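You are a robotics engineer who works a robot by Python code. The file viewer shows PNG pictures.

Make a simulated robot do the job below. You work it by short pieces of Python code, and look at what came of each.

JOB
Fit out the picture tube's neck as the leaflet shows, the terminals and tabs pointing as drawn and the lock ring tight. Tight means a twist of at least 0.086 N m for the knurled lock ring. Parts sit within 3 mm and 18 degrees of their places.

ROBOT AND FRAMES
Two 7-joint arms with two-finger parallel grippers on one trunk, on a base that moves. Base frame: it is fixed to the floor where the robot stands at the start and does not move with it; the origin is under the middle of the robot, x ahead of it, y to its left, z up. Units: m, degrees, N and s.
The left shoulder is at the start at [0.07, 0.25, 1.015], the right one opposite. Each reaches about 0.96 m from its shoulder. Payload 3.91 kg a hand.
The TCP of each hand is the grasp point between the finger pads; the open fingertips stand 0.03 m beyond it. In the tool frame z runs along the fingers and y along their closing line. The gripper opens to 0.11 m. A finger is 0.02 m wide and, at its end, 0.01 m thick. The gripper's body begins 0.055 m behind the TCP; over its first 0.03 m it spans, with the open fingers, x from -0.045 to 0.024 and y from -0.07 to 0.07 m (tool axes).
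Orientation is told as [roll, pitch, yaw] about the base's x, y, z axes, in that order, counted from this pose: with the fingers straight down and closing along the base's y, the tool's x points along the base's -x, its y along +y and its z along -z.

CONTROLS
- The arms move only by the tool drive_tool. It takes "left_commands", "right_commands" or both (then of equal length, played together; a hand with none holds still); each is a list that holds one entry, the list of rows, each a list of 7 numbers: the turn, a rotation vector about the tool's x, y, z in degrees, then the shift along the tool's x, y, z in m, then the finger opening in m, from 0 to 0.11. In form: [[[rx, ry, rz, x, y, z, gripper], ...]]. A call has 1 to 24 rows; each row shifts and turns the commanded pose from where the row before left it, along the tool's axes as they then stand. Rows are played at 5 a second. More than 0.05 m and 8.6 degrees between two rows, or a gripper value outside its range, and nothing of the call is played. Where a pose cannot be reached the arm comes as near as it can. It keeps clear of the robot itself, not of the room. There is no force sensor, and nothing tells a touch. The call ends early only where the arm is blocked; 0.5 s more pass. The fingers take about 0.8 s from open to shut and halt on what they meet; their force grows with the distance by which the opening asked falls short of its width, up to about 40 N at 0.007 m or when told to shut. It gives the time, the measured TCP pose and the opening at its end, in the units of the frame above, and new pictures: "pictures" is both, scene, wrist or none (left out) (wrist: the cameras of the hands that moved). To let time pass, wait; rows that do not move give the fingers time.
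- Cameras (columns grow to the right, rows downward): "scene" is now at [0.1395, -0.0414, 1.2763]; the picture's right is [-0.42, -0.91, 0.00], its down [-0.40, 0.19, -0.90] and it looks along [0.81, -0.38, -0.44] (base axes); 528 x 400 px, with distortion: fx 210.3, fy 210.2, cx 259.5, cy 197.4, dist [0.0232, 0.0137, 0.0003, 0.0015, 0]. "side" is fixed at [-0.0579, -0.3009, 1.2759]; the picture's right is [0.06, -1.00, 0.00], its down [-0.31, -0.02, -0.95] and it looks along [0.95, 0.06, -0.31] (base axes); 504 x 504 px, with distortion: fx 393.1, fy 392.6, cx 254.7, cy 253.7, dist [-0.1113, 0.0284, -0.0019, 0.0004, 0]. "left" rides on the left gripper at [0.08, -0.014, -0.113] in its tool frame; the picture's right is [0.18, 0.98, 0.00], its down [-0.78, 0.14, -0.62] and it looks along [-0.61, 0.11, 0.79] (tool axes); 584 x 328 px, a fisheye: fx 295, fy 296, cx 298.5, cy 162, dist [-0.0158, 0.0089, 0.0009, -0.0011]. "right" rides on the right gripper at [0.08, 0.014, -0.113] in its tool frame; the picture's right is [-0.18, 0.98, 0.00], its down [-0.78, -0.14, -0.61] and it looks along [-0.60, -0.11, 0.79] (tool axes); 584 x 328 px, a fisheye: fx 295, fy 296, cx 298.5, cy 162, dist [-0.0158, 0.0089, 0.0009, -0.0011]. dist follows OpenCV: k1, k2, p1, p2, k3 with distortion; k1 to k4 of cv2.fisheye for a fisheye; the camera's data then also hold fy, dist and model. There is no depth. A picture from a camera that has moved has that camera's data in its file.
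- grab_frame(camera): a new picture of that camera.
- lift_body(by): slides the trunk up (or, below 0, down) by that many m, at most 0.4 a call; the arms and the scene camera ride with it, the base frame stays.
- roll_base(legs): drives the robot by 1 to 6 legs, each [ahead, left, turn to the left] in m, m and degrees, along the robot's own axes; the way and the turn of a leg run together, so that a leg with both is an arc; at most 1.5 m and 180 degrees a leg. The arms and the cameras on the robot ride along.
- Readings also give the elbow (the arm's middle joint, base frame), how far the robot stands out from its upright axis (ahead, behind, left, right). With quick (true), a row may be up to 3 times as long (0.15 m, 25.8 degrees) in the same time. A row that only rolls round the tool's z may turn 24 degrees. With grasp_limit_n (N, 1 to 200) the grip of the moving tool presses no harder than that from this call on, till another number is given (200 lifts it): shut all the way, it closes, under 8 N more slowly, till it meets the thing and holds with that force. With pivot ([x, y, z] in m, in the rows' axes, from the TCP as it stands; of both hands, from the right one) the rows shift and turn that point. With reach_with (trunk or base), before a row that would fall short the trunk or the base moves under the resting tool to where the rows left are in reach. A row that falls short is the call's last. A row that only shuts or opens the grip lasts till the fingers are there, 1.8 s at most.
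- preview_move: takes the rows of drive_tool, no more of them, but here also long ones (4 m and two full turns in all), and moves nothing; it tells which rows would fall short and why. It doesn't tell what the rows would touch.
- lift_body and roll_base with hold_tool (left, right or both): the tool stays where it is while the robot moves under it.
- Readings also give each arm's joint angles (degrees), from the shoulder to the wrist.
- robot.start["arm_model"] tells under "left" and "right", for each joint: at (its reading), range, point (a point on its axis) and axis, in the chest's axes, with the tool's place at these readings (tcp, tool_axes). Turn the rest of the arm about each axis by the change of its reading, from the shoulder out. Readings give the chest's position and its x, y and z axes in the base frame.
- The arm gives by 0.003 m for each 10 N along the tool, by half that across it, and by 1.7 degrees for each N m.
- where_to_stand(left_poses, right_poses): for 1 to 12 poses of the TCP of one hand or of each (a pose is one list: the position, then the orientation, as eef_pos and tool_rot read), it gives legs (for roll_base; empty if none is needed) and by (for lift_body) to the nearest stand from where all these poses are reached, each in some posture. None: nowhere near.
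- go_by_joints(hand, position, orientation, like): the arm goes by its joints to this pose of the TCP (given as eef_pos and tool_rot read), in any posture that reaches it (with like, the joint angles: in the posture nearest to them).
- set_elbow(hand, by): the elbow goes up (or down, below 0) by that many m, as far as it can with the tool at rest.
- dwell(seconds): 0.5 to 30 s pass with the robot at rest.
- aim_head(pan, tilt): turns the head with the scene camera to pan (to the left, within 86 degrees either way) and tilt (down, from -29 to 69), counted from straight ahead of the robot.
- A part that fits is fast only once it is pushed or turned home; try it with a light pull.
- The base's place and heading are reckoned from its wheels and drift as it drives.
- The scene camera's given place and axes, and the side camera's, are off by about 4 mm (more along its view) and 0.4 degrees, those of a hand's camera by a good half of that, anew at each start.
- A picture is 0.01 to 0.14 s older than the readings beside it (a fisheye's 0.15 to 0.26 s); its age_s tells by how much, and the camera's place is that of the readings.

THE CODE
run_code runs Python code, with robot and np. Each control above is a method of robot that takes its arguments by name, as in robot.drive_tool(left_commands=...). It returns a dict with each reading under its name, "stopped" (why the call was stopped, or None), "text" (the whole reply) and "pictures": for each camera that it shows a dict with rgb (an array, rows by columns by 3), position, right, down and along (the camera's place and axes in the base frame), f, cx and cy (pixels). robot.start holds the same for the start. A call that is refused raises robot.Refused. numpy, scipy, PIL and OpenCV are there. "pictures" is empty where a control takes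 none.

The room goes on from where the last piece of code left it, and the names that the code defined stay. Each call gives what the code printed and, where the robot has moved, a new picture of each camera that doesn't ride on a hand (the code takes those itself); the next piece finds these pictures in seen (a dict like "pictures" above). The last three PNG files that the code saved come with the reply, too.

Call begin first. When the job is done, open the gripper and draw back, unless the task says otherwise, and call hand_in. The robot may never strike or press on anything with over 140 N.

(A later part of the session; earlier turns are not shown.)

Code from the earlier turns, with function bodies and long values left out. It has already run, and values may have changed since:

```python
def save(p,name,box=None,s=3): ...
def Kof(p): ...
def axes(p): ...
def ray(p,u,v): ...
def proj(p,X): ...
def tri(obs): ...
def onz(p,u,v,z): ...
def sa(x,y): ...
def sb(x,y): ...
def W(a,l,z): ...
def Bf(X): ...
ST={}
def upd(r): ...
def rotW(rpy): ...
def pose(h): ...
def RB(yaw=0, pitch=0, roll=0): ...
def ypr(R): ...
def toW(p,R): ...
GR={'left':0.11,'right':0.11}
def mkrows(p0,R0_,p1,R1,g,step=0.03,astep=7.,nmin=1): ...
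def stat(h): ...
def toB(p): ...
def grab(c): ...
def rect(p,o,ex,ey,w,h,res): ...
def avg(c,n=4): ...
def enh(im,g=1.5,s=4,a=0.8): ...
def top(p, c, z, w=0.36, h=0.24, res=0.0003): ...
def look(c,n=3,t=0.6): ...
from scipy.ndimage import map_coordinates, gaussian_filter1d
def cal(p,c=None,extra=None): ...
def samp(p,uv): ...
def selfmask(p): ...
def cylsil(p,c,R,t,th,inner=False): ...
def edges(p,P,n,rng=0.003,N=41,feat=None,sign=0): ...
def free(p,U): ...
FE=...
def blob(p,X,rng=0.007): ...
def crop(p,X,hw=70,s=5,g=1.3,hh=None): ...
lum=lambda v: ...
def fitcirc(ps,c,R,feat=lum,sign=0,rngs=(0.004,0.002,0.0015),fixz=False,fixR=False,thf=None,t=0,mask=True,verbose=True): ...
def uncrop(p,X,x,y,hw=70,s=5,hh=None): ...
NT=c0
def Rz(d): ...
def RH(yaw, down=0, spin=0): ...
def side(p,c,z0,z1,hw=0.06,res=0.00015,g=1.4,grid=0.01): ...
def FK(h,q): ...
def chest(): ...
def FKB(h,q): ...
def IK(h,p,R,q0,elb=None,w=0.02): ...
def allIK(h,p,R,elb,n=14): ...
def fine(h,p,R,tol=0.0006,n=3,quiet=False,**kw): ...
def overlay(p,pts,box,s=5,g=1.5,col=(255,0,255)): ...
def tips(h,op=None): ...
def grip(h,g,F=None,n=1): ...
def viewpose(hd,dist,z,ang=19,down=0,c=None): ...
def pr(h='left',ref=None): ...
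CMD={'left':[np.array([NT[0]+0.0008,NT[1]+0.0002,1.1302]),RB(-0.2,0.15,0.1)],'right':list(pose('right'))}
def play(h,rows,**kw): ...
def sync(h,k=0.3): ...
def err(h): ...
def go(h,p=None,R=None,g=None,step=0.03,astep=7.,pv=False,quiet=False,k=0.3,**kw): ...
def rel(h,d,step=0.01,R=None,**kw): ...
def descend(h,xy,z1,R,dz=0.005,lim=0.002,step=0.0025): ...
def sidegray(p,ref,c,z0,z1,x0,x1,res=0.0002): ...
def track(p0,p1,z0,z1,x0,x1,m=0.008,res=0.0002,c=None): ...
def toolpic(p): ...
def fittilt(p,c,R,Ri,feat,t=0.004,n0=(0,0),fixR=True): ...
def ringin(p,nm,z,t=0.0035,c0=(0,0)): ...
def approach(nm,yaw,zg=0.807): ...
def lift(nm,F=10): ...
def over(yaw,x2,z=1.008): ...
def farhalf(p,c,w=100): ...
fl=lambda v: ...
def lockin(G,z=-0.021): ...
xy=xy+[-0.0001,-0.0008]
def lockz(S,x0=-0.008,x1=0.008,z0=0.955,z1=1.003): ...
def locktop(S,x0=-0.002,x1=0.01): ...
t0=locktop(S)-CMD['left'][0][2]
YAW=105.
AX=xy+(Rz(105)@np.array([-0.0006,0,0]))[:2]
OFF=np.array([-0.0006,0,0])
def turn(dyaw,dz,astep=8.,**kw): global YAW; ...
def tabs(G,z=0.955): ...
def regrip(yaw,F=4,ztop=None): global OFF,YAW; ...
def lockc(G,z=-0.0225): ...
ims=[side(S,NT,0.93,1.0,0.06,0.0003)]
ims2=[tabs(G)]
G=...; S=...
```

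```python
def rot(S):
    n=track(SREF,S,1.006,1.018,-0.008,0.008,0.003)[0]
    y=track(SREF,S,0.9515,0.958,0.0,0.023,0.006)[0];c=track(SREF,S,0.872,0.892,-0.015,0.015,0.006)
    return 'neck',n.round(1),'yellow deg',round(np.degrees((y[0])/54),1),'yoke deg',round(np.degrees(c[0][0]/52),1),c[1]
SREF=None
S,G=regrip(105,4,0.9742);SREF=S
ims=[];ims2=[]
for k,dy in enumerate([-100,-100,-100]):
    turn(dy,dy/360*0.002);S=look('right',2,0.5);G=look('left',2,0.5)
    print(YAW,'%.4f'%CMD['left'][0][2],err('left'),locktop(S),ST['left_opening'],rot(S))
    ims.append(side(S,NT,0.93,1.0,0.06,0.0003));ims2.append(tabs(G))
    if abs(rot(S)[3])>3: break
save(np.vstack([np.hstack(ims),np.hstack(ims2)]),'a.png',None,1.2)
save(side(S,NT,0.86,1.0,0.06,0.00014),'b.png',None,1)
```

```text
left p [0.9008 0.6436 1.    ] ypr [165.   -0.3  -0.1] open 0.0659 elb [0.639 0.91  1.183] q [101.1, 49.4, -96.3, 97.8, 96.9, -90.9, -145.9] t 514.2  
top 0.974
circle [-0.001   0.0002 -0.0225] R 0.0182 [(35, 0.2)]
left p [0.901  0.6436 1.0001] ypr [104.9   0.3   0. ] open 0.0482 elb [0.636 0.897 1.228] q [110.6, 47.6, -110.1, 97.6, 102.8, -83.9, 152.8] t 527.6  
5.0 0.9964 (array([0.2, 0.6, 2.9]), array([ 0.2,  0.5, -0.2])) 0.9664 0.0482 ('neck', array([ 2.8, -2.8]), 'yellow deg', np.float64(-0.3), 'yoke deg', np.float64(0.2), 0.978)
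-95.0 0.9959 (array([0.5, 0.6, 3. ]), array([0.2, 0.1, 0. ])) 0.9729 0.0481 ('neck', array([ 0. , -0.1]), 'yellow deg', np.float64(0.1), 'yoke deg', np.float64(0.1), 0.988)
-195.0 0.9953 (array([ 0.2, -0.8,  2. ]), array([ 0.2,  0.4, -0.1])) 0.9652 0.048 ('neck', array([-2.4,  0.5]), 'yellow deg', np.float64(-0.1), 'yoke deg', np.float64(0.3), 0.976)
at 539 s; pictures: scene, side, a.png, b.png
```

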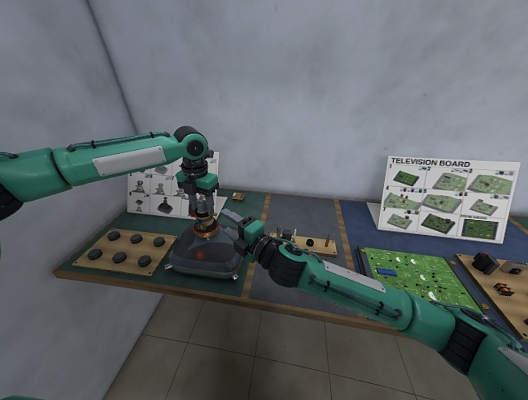

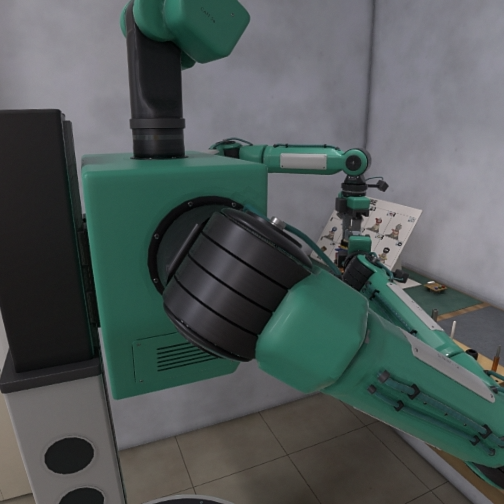

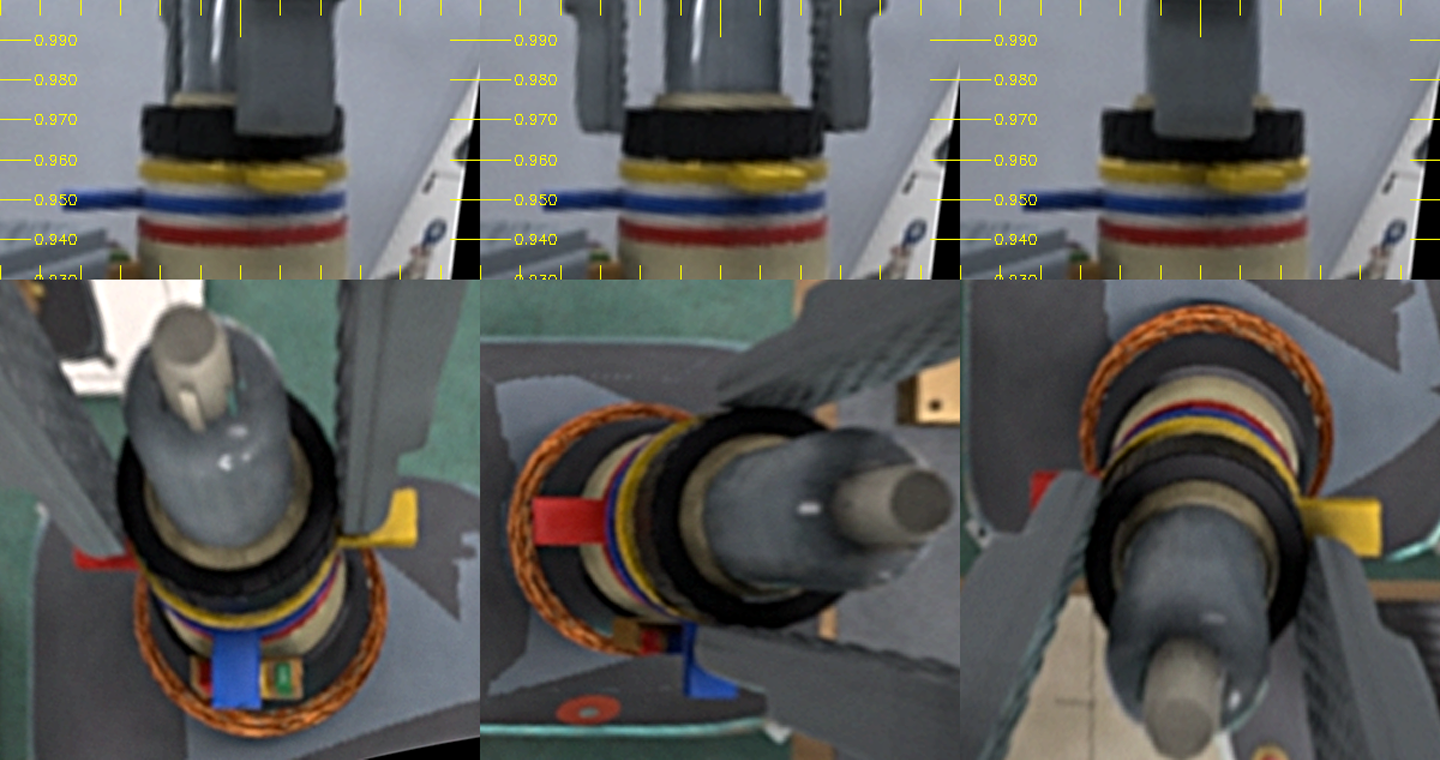

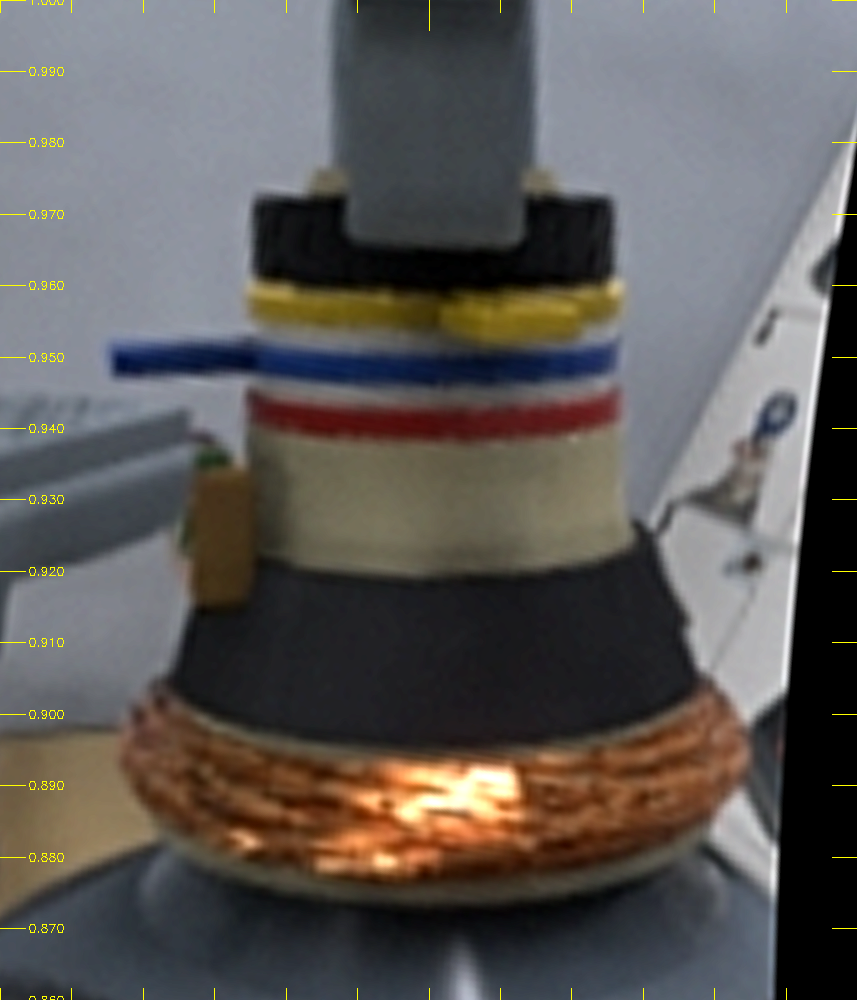

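```python
grip('left',0.066);OFF=np.zeros(3);sync('left',0.7)
go('left',[*AX,0.9965],None,k=0.3)
turn(110-YAW,0,astep=8.4);sync('left',0.5)
go('left',[*AX,0.9945],None,k=0)
G=look('left',2,0.5);lockc(G)
grip('left',0.0,3,n=2)
S=look('right',3,0.5);SREF=S;GREF=look('left',3,0.5);print(locktop(S))
def knurl(G,zc=-0.027):
    # unrolled side of the lock ring as the left camera sees it
    q=toolpic(G);a=np.radians(np.arange(135,226,0.25));out=[]
    for z in np.arange(zc-0.004,zc+0.004,0.0004):
        P=np.stack([0.0243*np.cos(a)-0.0005,0.0243*np.sin(a)+0.0006,z+0*a],1);out.append(samp(q,proj(q,P)).mean(-1))
    return np.array(out)
KN=[knurl(GREF)]
for k in range(14):
    turn(-12,-12/360*0.002,astep=4);S=look('right',2,0.5);G=look('left',3,0.5);KN.append(knurl(G));r_=rot(S)
    print(YAW,err('left'),locktop(S),ST['left_opening'],r_[3],r_[5],r_[6])
    if abs(r_[3])>1.5 or abs(r_[5])>1.5: break
def kshow(KN):
    v=[]
    for K in KN:
        m=K.mean(0);m=m-gaussian_filter1d(m,25);v.append(np.tile(np.clip(128+m/m.std()*50,0,255),(12,1)))
    return np.vstack(v).astype(np.uint8)
save(kshow(KN),'a.png',None,3);save(overlay(G,[],(200,0,400,200),4,2.2),'b.png',None,1);save(side(S,NT,0.86,1.0,0.06,0.00014),'c.png',None,1)
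```

```text
left p [0.9013 0.643  0.9989] ypr [164.9  -0.   -0.3] open 0.0662 elb [0.638 0.907 1.184] q [100.8, 49.2, -96.4, 97.6, 96.8, -91.0, -146.0] t 540.8  
(array([-0.3,  0.9,  0.9]), array([ 0.1, -0. , -0. ])) left p [0.8996 0.6449 0.9974] ypr [164.9  -0.   -0.3] open 0.0662 elb [0.635 0.907 1.182] q [100.7, 49.4, -96.4, 97.9, 96.7, -90.9, -145.9] t 541.3  
(array([-0.7, -0.2, -0.1]), array([-0.2, -0. , -0.2])) left p [0.8993 0.6438 0.9944] ypr [109.9  -0.4   0.2] open 0.0662 elb [0.631 0.901 1.224] q [110.2, 48.0, -110.3, 98.0, 102.7, -83.1, 157.8] t 550.1  
circle [ 0.001  -0.0006 -0.0225] R 0.0187 [(35, 0.23)]
left p [0.9005 0.6432 0.9954] ypr [110.   -0.1   0. ] open 0.0491 elb [0.631 0.901 1.224] q [110.2, 48.0, -110.2, 98.0, 102.5, -83.1, 157.9] t 552.6  
0.9728
98.0 (array([ 0.3, -0.3,  1. ]), array([ 0. , -0. ,  0.3])) 0.9729 0.0487 0.0 -0.2 0.975
86.0 (array([ 1. , -0.2, -0.2]), array([-0.2, -0.1,  0. ])) 0.9729 0.0482 0.1 -0.2 0.982
74.0 (array([ 1.2, -0.5, -0.1]), array([0.3, 0.1, 0.2])) 0.9728 0.0482 1.0 0.7 0.963
62.0 (array([ 1. , -0.7,  0.2]), array([ 0.2, -0.2, -0.1])) 0.973 0.0482 0.1 0.0 0.996
50.0 (array([ 1. , -0.6,  0.2]), array([ 0.2, -0.1, -0. ])) 0.9729 0.048 0.1 0.1 0.991
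38.0 (array([ 0.9, -0.5,  0.2]), array([ 0.2, -0.4, -0.2])) 0.9728 0.048 -0.0 0.0 0.998
26.0 (array([ 0.9, -0.6,  0.2]), array([ 0.1, -0.2, -0.1])) 0.9729 0.048 0.3 0.3 0.984
14.0 (array([ 1. , -0.6,  0.2]), array([-0.1, -0.2, -0.1])) 0.9731 0.048 0.2 0.1 0.992
2.0 (array([ 1. , -0.6,  0.2]), array([-0.1, -0.1, -0. ])) 0.9627 0.048 0.5 0.1 0.984
-10.0 (array([ 1. , -0.7,  0.2]), array([ 0.1, -0.2,  0. ])) 0.9964 0.0481 0.4 0.0 0.987
-22.0 (array([ 0.9, -0.5,  0.2]), array([-0. , -0.1, -0.2])) 0.9627 0.0481 0.3 0.0 0.997
-34.0 (array([ 0.9, -0.5,  0.2]), array([-0.2, -0.1,  0.2])) 0.9732 0.0481 -0.6 0.1 0.987
-46.0 (array([ 0.9, -0.5,  0.3]), array([-0.1, -0.1, -0. ])) 0.9732 0.0481 -1.3 -0.1 0.991
-58.0 (array([ 0.9, -0.5,  0.2]), array([-0., -0., -0.])) 0.9734 0.0481 -2.6 0.1 0.992
at 581 s; pictures: scene, side, a.png, b.png, c.png
```

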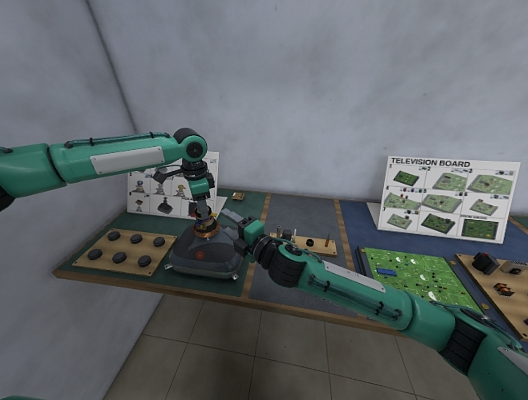

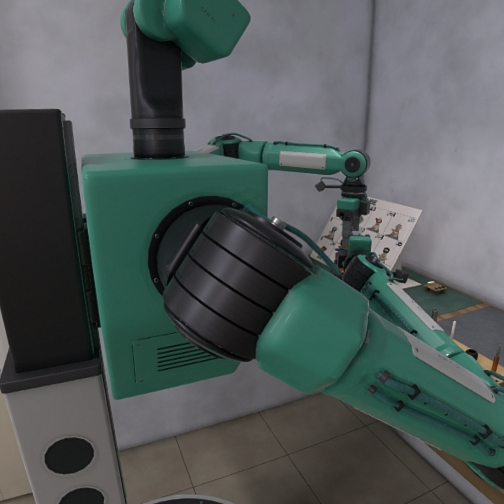

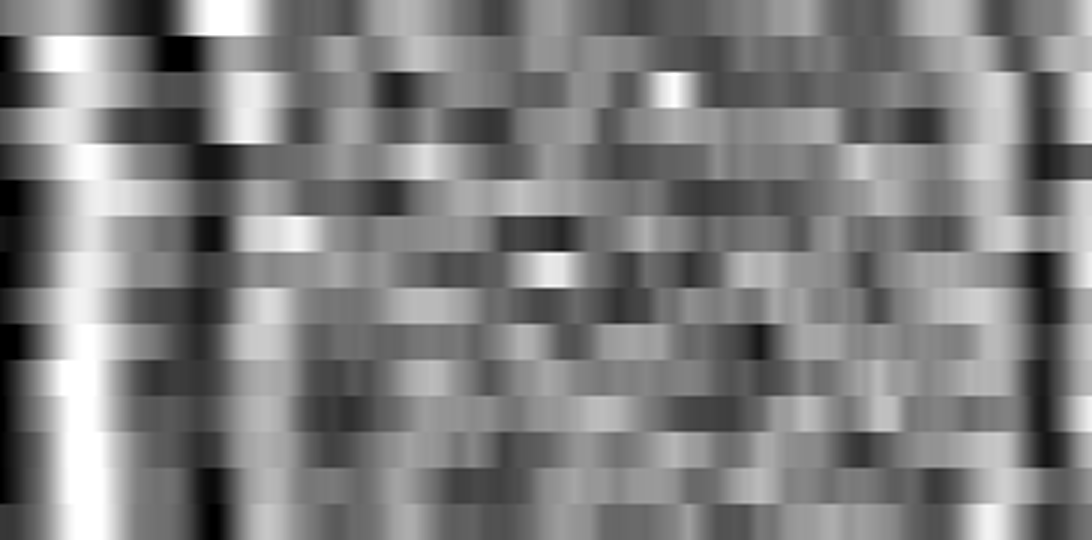

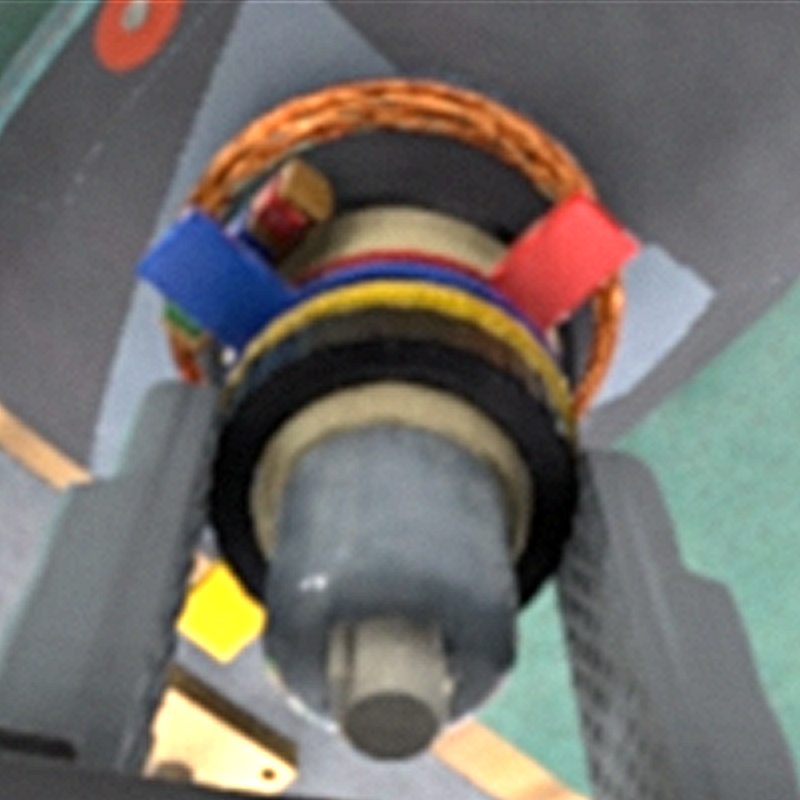

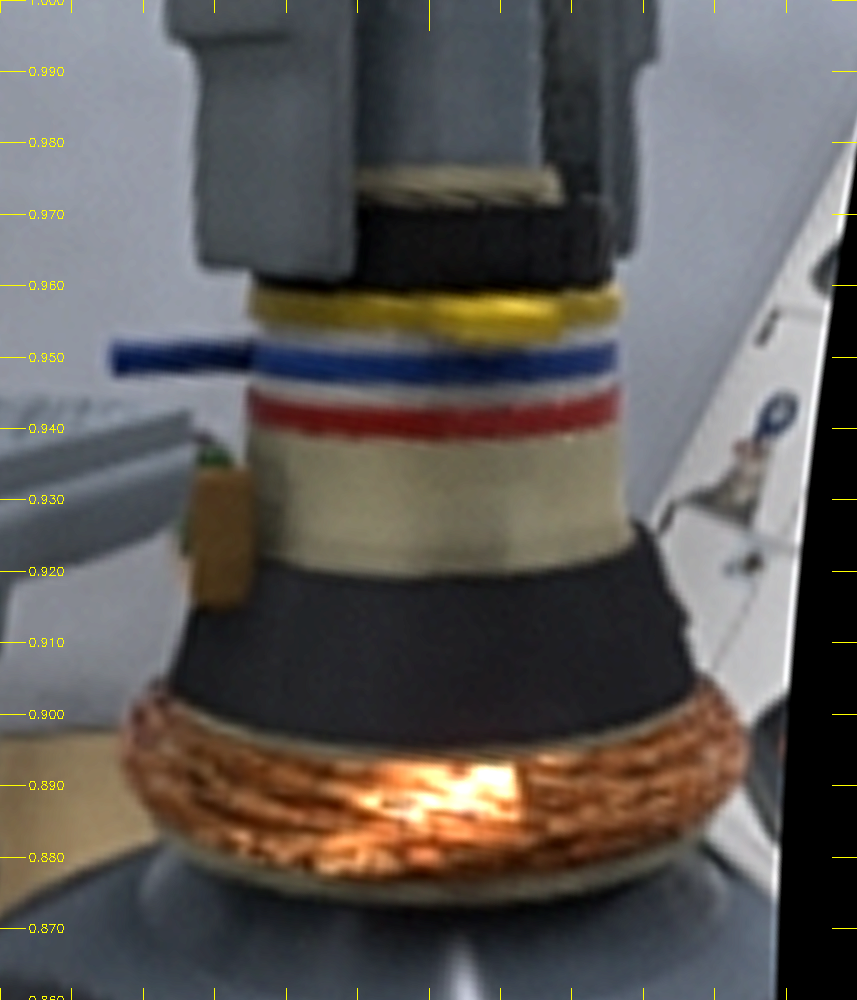

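```python
def colang(G,z,feat,a0,r0=0.030,r1=0.043,w=35,thr=0.5):
    p=cal(G);a=np.radians(a0+np.arange(-w,w,0.25));rr=np.arange(r0,r1,0.0005)
    P=np.stack([AX[0]+rr[:,None]*np.cos(a),AX[1]+rr[:,None]*np.sin(a),z+0*rr[:,None]*a],-1)
    v=feat(samp(p,proj(p,P.reshape(-1,3)).reshape(P.shape[:2]+(2,)))).mean(0);v=v-np.percentile(v,30);m=np.clip(v-thr*v.max(),0,0.2*v.max())
    return round(float(np.degrees((a*m).sum()/m.sum())),1)
redf=lambda v:(v[...,0]-1.6*v[...,1])
def heads(G):
    return dict(red=colang(G,0.9445,redf,90),blue=colang(G,0.9515,FE['blue'],180),yel=colang(G,0.9585,lambda v:v[...,1]-v[...,2],-90))
print(heads(G))
save(np.hstack([enh(top(cal(G),NT,z,0.13,0.13,0.0002),1.6,5) for z in(0.937,0.95)]),'a.png',None,1)
```

```text
{'red': 87.7, 'blue': 174.4, 'yel': -91.0}
at 581 s; pictures: a.png
```

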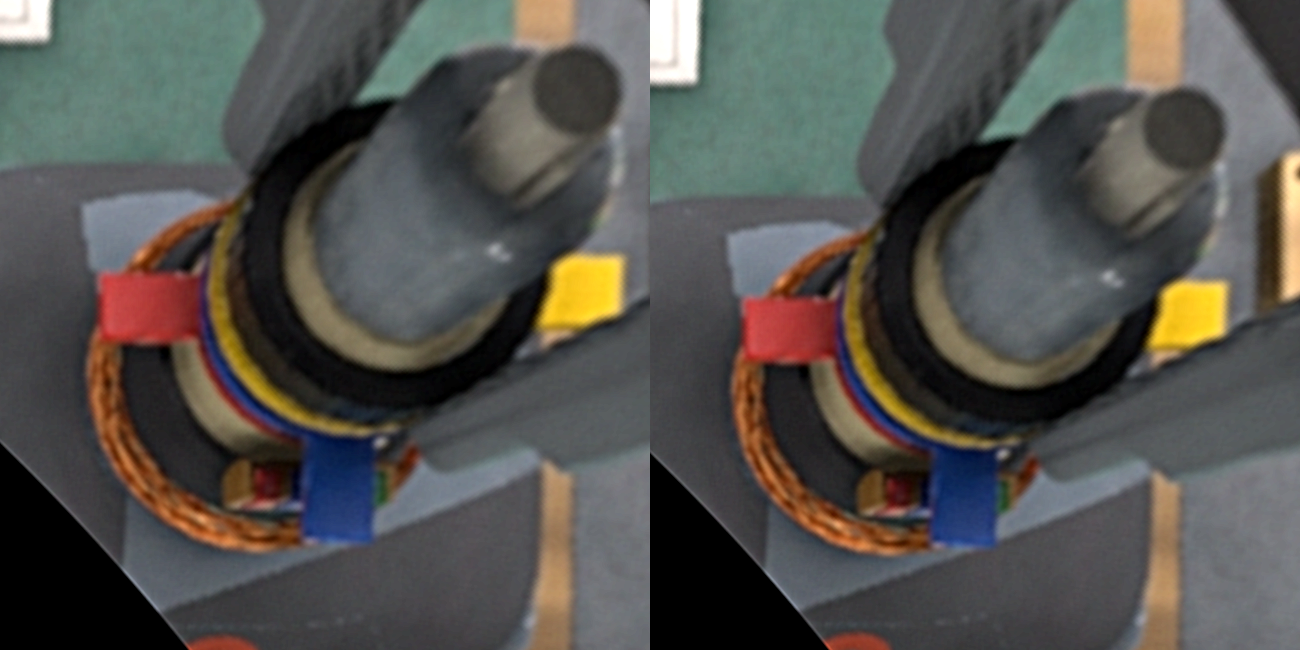

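```python
def unroll(S,R,z0,z1,a0=-105,w=50,dc=(0.0005,0)):
    ref=cal(SREF);q=dict(ref);q['rgb']=S['rgb'];a=np.radians(a0+np.arange(-w,w,0.25));zz=np.arange(z1,z0,-0.0002)
    P=np.stack([NT[0]+dc[0]+R*np.cos(a)+0*zz[:,None],NT[1]+dc[1]+R*np.sin(a)+0*zz[:,None],zz[:,None]+0*a],-1)
    return samp(q,proj(q,P.reshape(-1,3)).reshape(P.shape[:2]+(2,)))
def rot2(S):
    y=track(SREF,S,0.9515,0.958,0.0,0.023,0.012)[0];t=track(SREF,S,0.912,0.938,-0.036,-0.02,0.006)[0];e=track(SREF,S,0.925,0.937,0.02,0.029,0.003)[0]
    return round(np.degrees((y[0]-e[0])/54),1),round(t[0]-e[0],2),round(e[0],2)
def kk(S):
    m=unroll(S,0.0243,0.9615,0.970).mean(2).mean(0);m=m/gaussian_filter1d(m,30)-1;return np.tile(np.clip(128+m*700,0,255),(14,1))
SS=[look('right',6,0.5)];print(rot2(SS[0]))
for k in range(9):
    turn(-4,-4/360*0.002,astep=2);S=look('right',6,0.5);SS.append(S);r_=rot2(S)
    print(YAW,err('left'),ST['left_opening'],r_)
    if abs(r_[0])>8 or abs(r_[1])>1.0: break
save(np.vstack([kk(s) for s in SS]).astype(np.uint8),'a.png',None,3)
G=look('left');save(np.hstack([side(S,NT,0.89,1.0,0.06,0.00017)[:647],enh(top(cal(G),NT,0.95,0.13,0.13,0.0002),1.6,5)[:647]]),'b.png',None,1)
```

```text
(np.float64(-2.7), np.float64(-0.02), np.float64(0.22))
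-62.0 (array([ 0.9, -0.4,  0.3]), array([-0. ,  0.1,  0.2])) 0.048 (np.float64(-3.5), np.float64(0.05), np.float64(-0.21))
-66.0 (array([ 0.9, -0.5,  0.3]), array([0.3, 0.1, 0.3])) 0.0482 (np.float64(-4.0), np.float64(-0.06), np.float64(0.07))
-70.0 (array([ 0.9, -0.5,  0.2]), array([ 0.1, -0.1,  0.2])) 0.0482 (np.float64(-4.4), np.float64(-0.08), np.float64(0.14))
-74.0 (array([ 0.9, -0.4,  0.2]), array([ 0.2, -0. , -0. ])) 0.0482 (np.float64(-5.4), np.float64(-0.1), np.float64(0.22))
-78.0 (array([ 0.9, -0.5,  0.2]), array([ 0.2, -0.1,  0.3])) 0.0482 (np.float64(-6.6), np.float64(-0.14), np.float64(0.12))
-82.0 (array([ 0.9, -0.5,  0.3]), array([ 0.3, -0.1, -0.2])) 0.0482 (np.float64(-7.9), np.float64(-0.09), np.float64(-0.0))
-86.0 (array([ 1. , -0.5,  0.3]), array([ 0.2, -0.1,  0.1])) 0.0482 (np.float64(-8.8), np.float64(-0.04), np.float64(0.18))
at 590 s; pictures: scene, side, a.png, b.png
```

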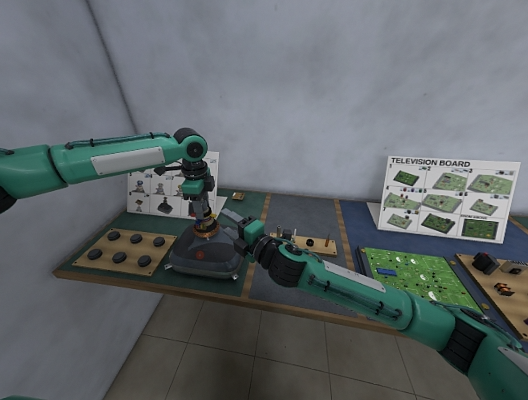

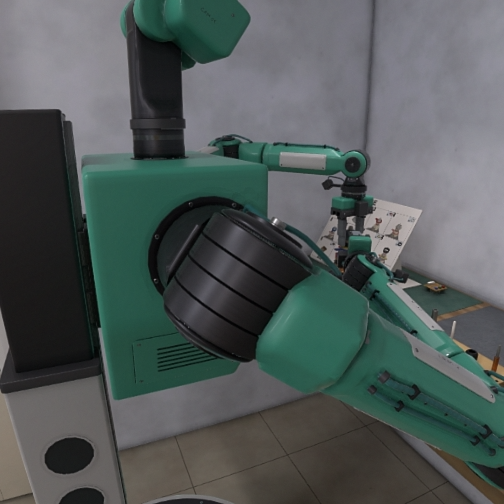

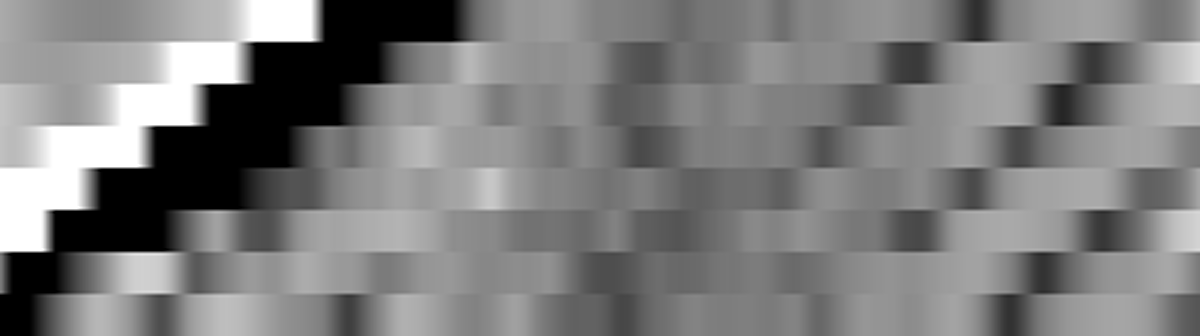

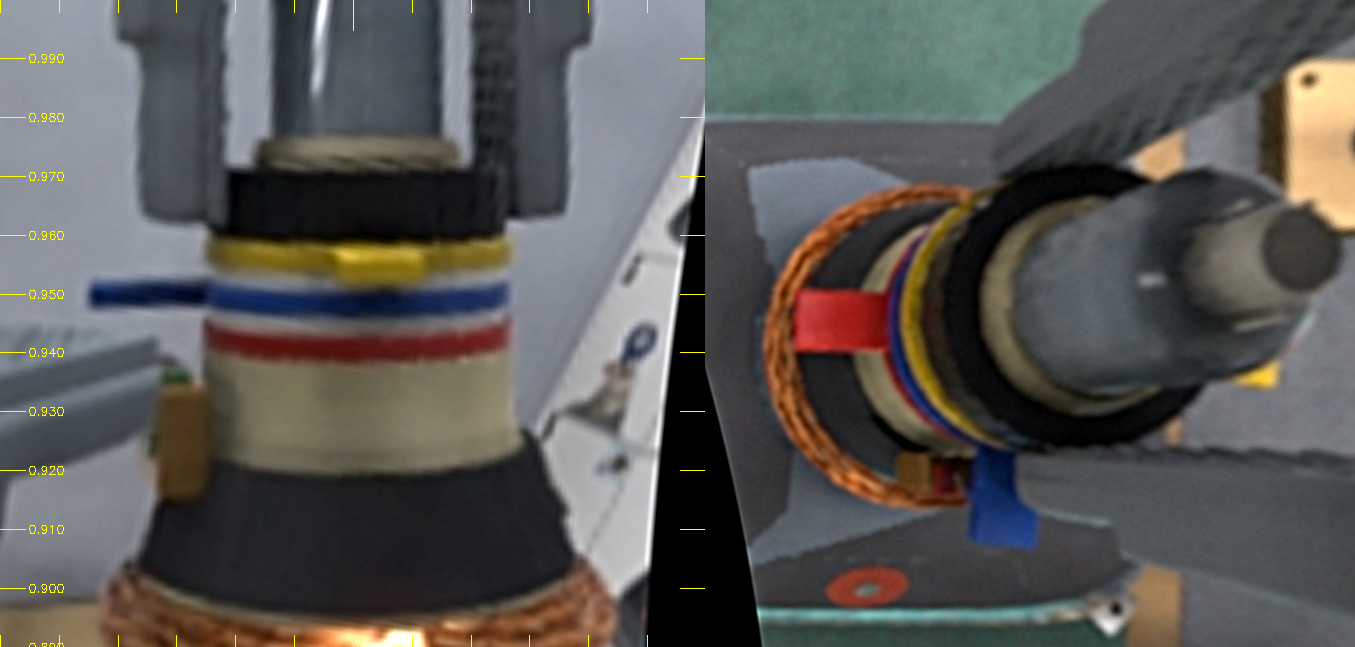

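```python
def rot3(S):
    q=dict(cal(SREF));q['rgb']=S['rgb'];q['caled']=True
    y=track(SREF,S,0.9515,0.9555,0.0,0.023,0.03)[0];t=track(SREF,S,0.912,0.938,-0.036,-0.02,0.006)[0];e=track(SREF,S,0.925,0.937,0.02,0.029,0.003)[0]
    return round(float(np.degrees((y[0]-e[0])/54)),1),round(float(t[0]-e[0]),2),round(float(e[0]),2)
SS=[S];print(rot3(S));GG=[G]
for k in range(8):
    turn(-5,-5/360*0.002,astep=2.5);S=look('right',6,0.5);SS.append(S);r_=rot3(S);GG.append(avg('left',2))
    print(YAW,err('left'),ST['left_opening'],r_,heads(GG[-1]))
    if abs(r_[0])>22 or abs(r_[1])>1.2: break
save(np.vstack([kk(s) for s in SS]).astype(np.uint8),'a.png',None,3)
G=look('left');save(np.hstack([side(S,NT,0.89,1.0,0.06,0.00017)[:647],enh(top(cal(G),NT,0.95,0.13,0.13,0.0002),1.6,5)[:647]]),'b.png',None,1)
```

```text
(-6.9, -0.04, 0.18)
-91.0 (array([ 0.9, -0.5,  0.3]), array([ 0.2, -0.1,  0.3])) 0.0482 (-7.6, -0.03, -0.07) {'red': 87.8, 'blue': 167.7, 'yel': -82.3}
-96.0 (array([ 0.9, -0.3,  0.4]), array([ 0.3,  0.1, -0.1])) 0.0483 (-8.8, -0.07, -0.09) {'red': 86.6, 'blue': 165.8, 'yel': -83.5}
-101.0 (array([ 0.9, -0.5,  0.5]), array([ 0.2, -0.1, -0.1])) 0.0485 (-9.0, 0.01, -0.13) {'red': 88.9, 'blue': 163.3, 'yel': -91.7}
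-106.0 (array([ 0.9, -0.6,  0.5]), array([ 0.1, -0.2,  0.1])) 0.0486 (-9.9, -0.07, -0.02) {'red': 87.8, 'blue': 164.8, 'yel': -95.5}
-111.0 (array([0.9, 1.4, 1.9]), array([ 0.1, -0.1, -0.1])) 0.049 (-10.0, -0.15, 0.24) {'red': 85.3, 'blue': 162.4, 'yel': -98.9}
-116.0 (array([0.7, 1. , 2.3]), array([-0. ,  0.1,  0.1])) 0.0493 (-10.5, -0.1, 0.21) {'red': 87.2, 'blue': 160.6, 'yel': -105.2}
-121.0 (array([1. , 1.6, 2.5]), array([ 0.1, -0.2,  0.2])) 0.0496 (-11.4, -0.19, 0.37) {'red': 86.7, 'blue': 185.1, 'yel': -110.4}
-126.0 (array([0.6, 1.1, 2.5]), array([-0.1,  0.1,  0.1])) 0.0496 (-12.1, -0.17, 0.21) {'red': 89.4, 'blue': 204.9, 'yel': -114.9}
at 602 s; pictures: scene, side, a.png, b.png
```

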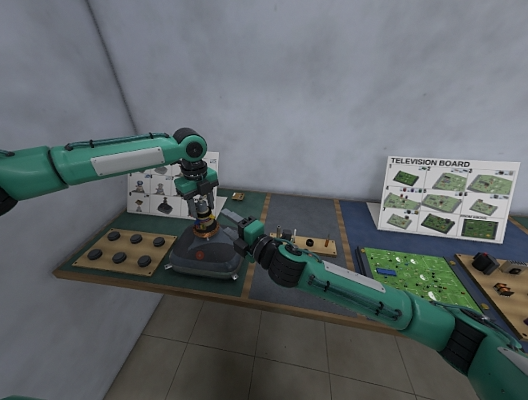

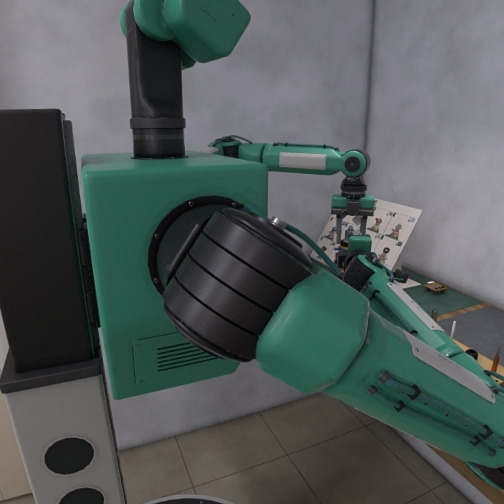

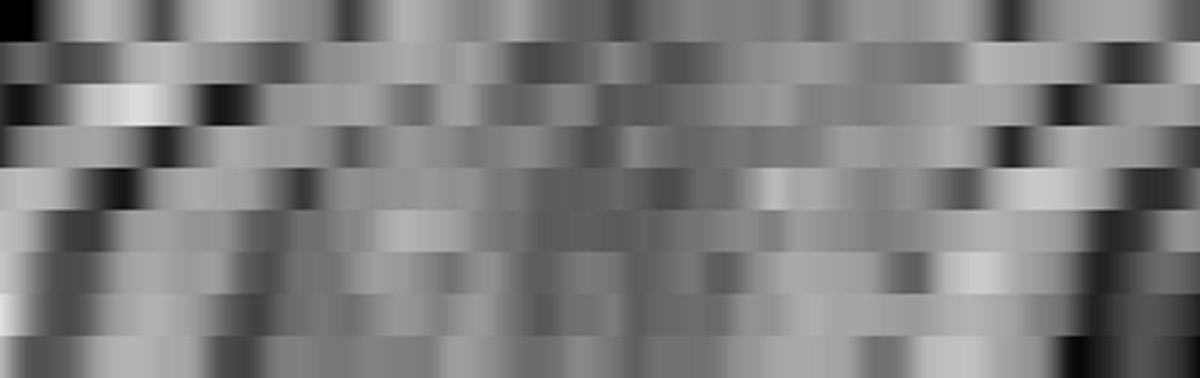

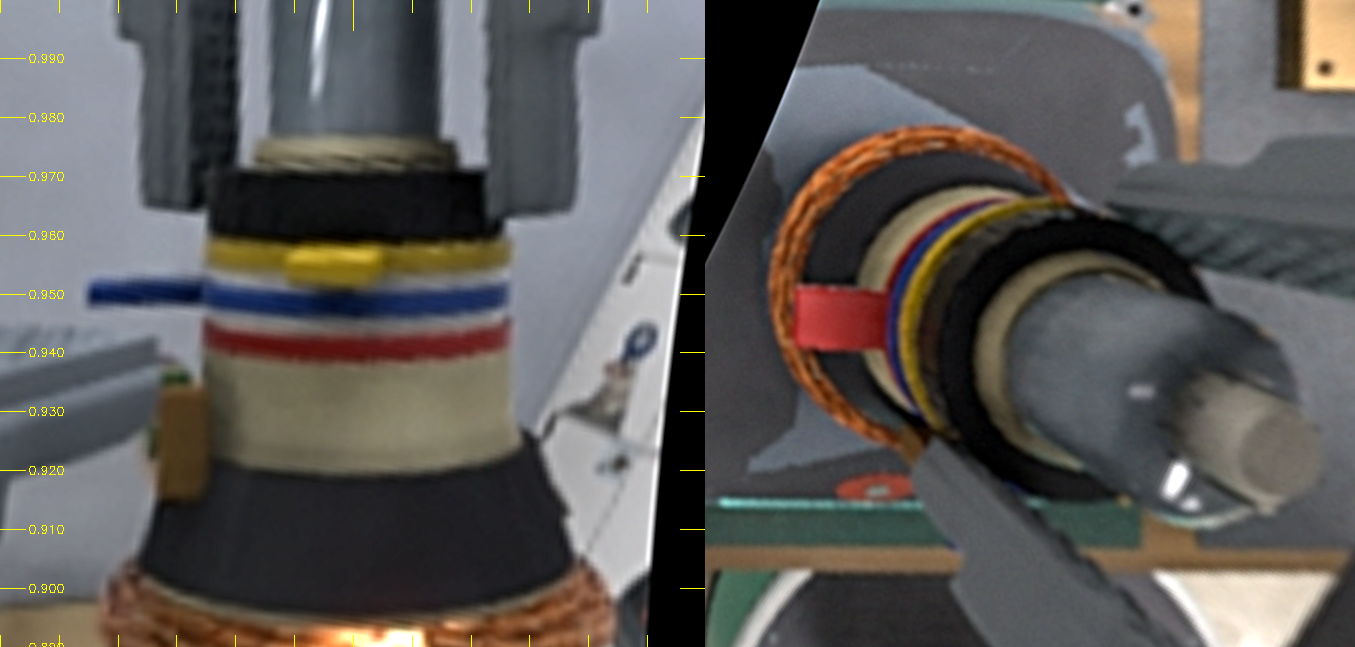

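```python
grip('left',0.068)
def survey(name='a.png',yaw=0):
    global YAW
    go('left',[*AX,1.06],None,step=0.02,quiet=True);go('left',[*AX,1.06],RB(yaw,0),astep=8.4,quiet=True);YAW=yaw
    G=look('left',4);S=look('right',3,0.5)
    im=enh(top(cal(G),AX,0.952,0.13,0.13,0.00015),1.5,6)
    save(np.hstack([im,side(S,NT,0.89,1.02,0.05,0.00015)[:866]]),name,None,1);print(heads(G));return G,S
G,S=survey()
```

```text
left p [0.8994 0.6444 0.9943] ypr [-125.9   -0.3    0.4] open 0.0678 elb [0.636 0.909 1.192] q [102.6, 49.5, -99.4, 98.3, 97.7, -88.7, -77.0] t 602.7  
{'red': 89.1, 'blue': 166.1, 'yel': -111.3}
at 609 s; pictures: scene, side, a.png
```

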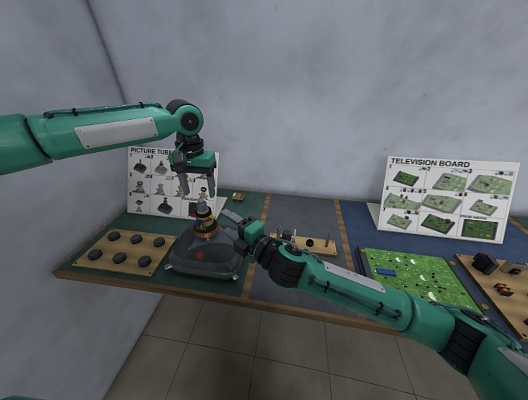

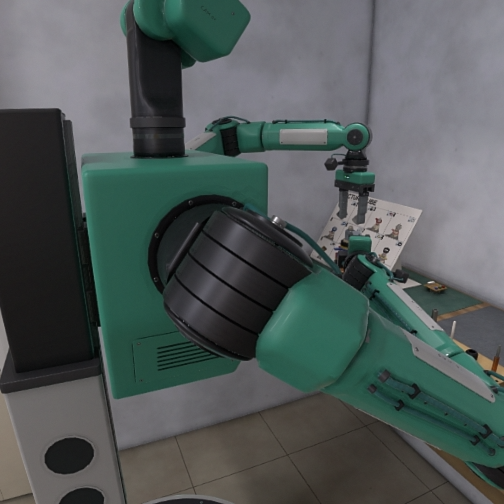

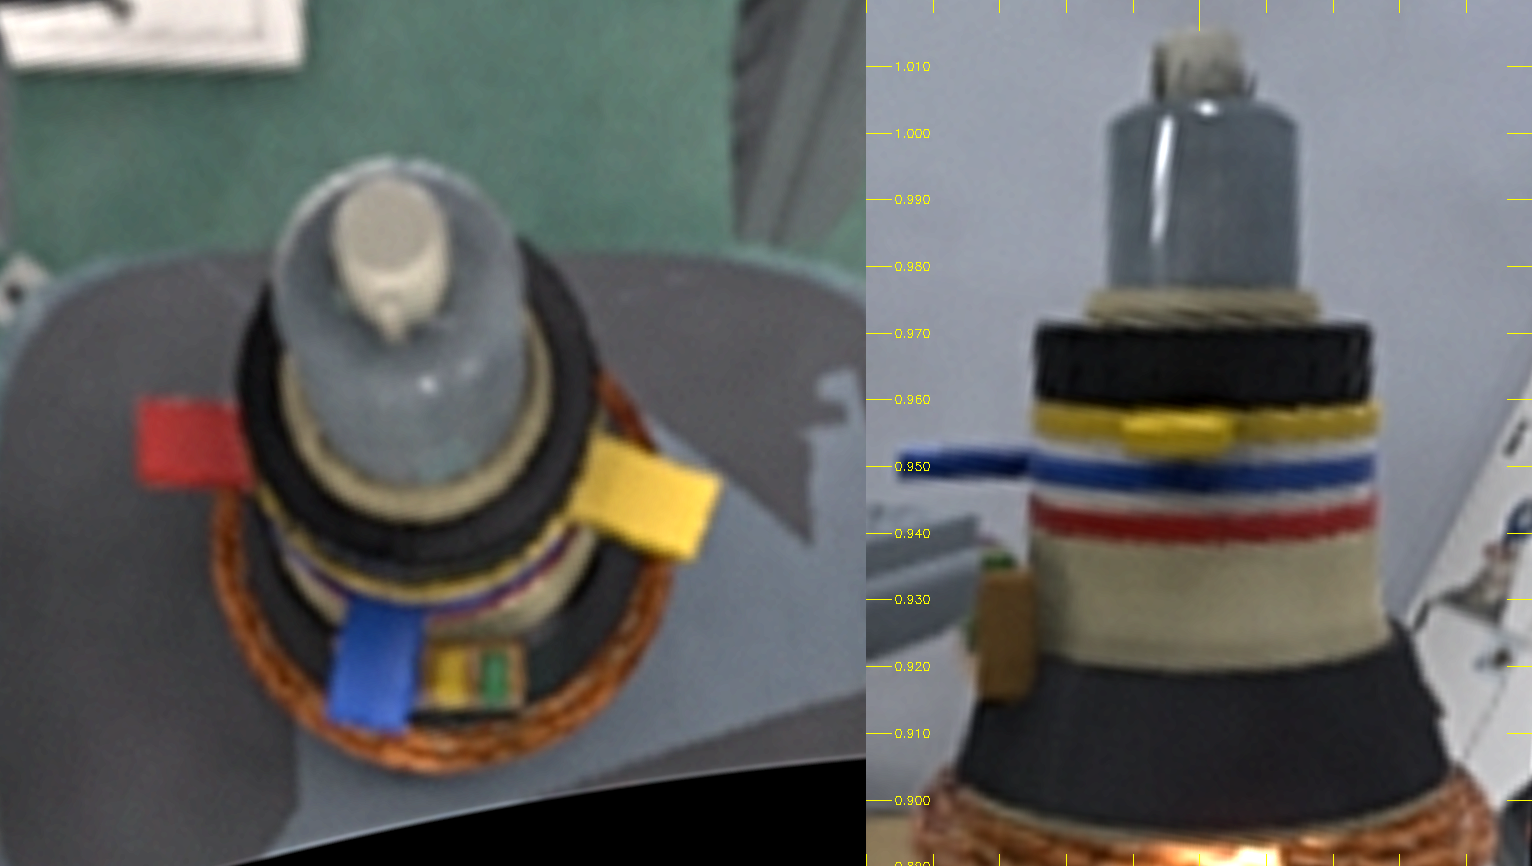

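```python
go('left',[*AX,1.03],RB(-110,0),astep=8.4,quiet=True);YAW=-110
go('left',[*AX,0.9945],RB(-110,0),step=0.008)
G=look('left',2,0.5);c=lockc(G)
if np.hypot(c[0],c[1]-0.0006)>0.001: print('off')
grip('left',0.0,5,n=2)
def yelpos(S):
    a=sidegray(S,SREF,NT,0.952,0.9535,-0.04,0.045,0.0001);v=(a[...,1]-a[...,2]).mean(0);m=v>0.5*(v.max()+np.percentile(v,20));x=(-0.04+(np.where(m)[0].mean()+.5)*0.0001)-0.0006
    return round(float(-105.+np.degrees(np.arcsin(x*(0.26-0.043)/0.26/0.044))),1)
SS=[look('right',4,0.5)];print(yelpos(SREF),yelpos(SS[0]))
for dy in [5,5,5,10,15,20,20,20,20,15]:
    turn(dy,dy/360*0.002,astep=2.5);S=look('right',4,0.5);SS.append(S);print(YAW,err('left'),ST['left_opening'],yelpos(S),rot3(S)[1:])
save(np.vstack([kk(s) for s in SS]).astype(np.uint8),'b.png',None,3)
grip('left',0.068)
G,S=survey()
```

```text
(array([-0.9,  1.8, -0.5]), array([-0.1,  0.1, -0. ])) left p [0.899  0.6457 0.994 ] ypr [-110.     0.1   -0.1] open 0.0678 elb [0.634 0.909 1.196] q [103.7, 49.3, -101.1, 98.0, 98.6, -88.1, -61.3] t 613.3  
circle [-0.0004  0.0019 -0.0225] R 0.0188 [(35, 0.19)]
off
left p [0.8996 0.6446 0.9947] ypr [-109.9    0.2    0. ] open 0.0482 elb [0.635 0.91  1.197] q [103.6, 49.3, -100.9, 98.1, 98.6, -88.0, -61.2] t 616.4  
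-92.3 -109.6
-105 (array([-0.3,  0.8,  0.5]), array([ 0.1, -0.3, -0.2])) 0.0482 -108.4 (-0.05, -0.03)
-100 (array([-0.3,  0.2,  0.6]), array([-0. , -0.2,  0. ])) 0.0485 -107.3 (0.03, -0.04)
-95 (array([-0. ,  0.2,  0.6]), array([ 0.1, -0.1, -0.1])) 0.0485 -105.5 (-0.1, 0.22)
-85 (array([0.1, 0.4, 0.6]), array([-0.3, -0.1, -0.3])) 0.0485 -103.8 (-0.03, 0.06)
-70 (array([ 0.8, -0.5, -0.4]), array([ 0.2, -0. , -0. ])) 0.0485 -101.4 (-0.06, -0.0)
-50 (array([ 0.8, -0.1, -0.4]), array([-0. , -0.3, -0.1])) 0.0489 -99.1 (-0.07, 0.02)
-30 (array([ 0.1, -0.7,  0.3]), array([-0.1, -0.4, -0.2])) 0.0489 -97.5 (0.01, 0.05)
-10 (array([ 0.3, -0.4,  0.2]), array([ 0.3, -0.1,  0. ])) 0.0489 -96.4 (-0.01, 0.02)
10 (array([ 0.2, -0.3,  0.2]), array([ 0.2, -0.1,  0. ])) 0.0489 -96.0 (-0.23, 0.18)
25 (array([0.6, 0.4, 0.8]), array([ 0.1, -0.2, -0.2])) 0.0484 -96.1 (-0.36, 0.2)
left p [0.8996 0.6431 0.9953] ypr [24.8  0.1  0. ] open 0.0684 elb [0.636 0.904 1.212] q [107.1, 48.6, -105.9, 98.1, 100.3, -85.6, 73.4] t 636.6  
{'red': 91.6, 'blue': 171.7, 'yel': -95.8}
at 640 s; pictures: scene, side, b.png, a.png
```

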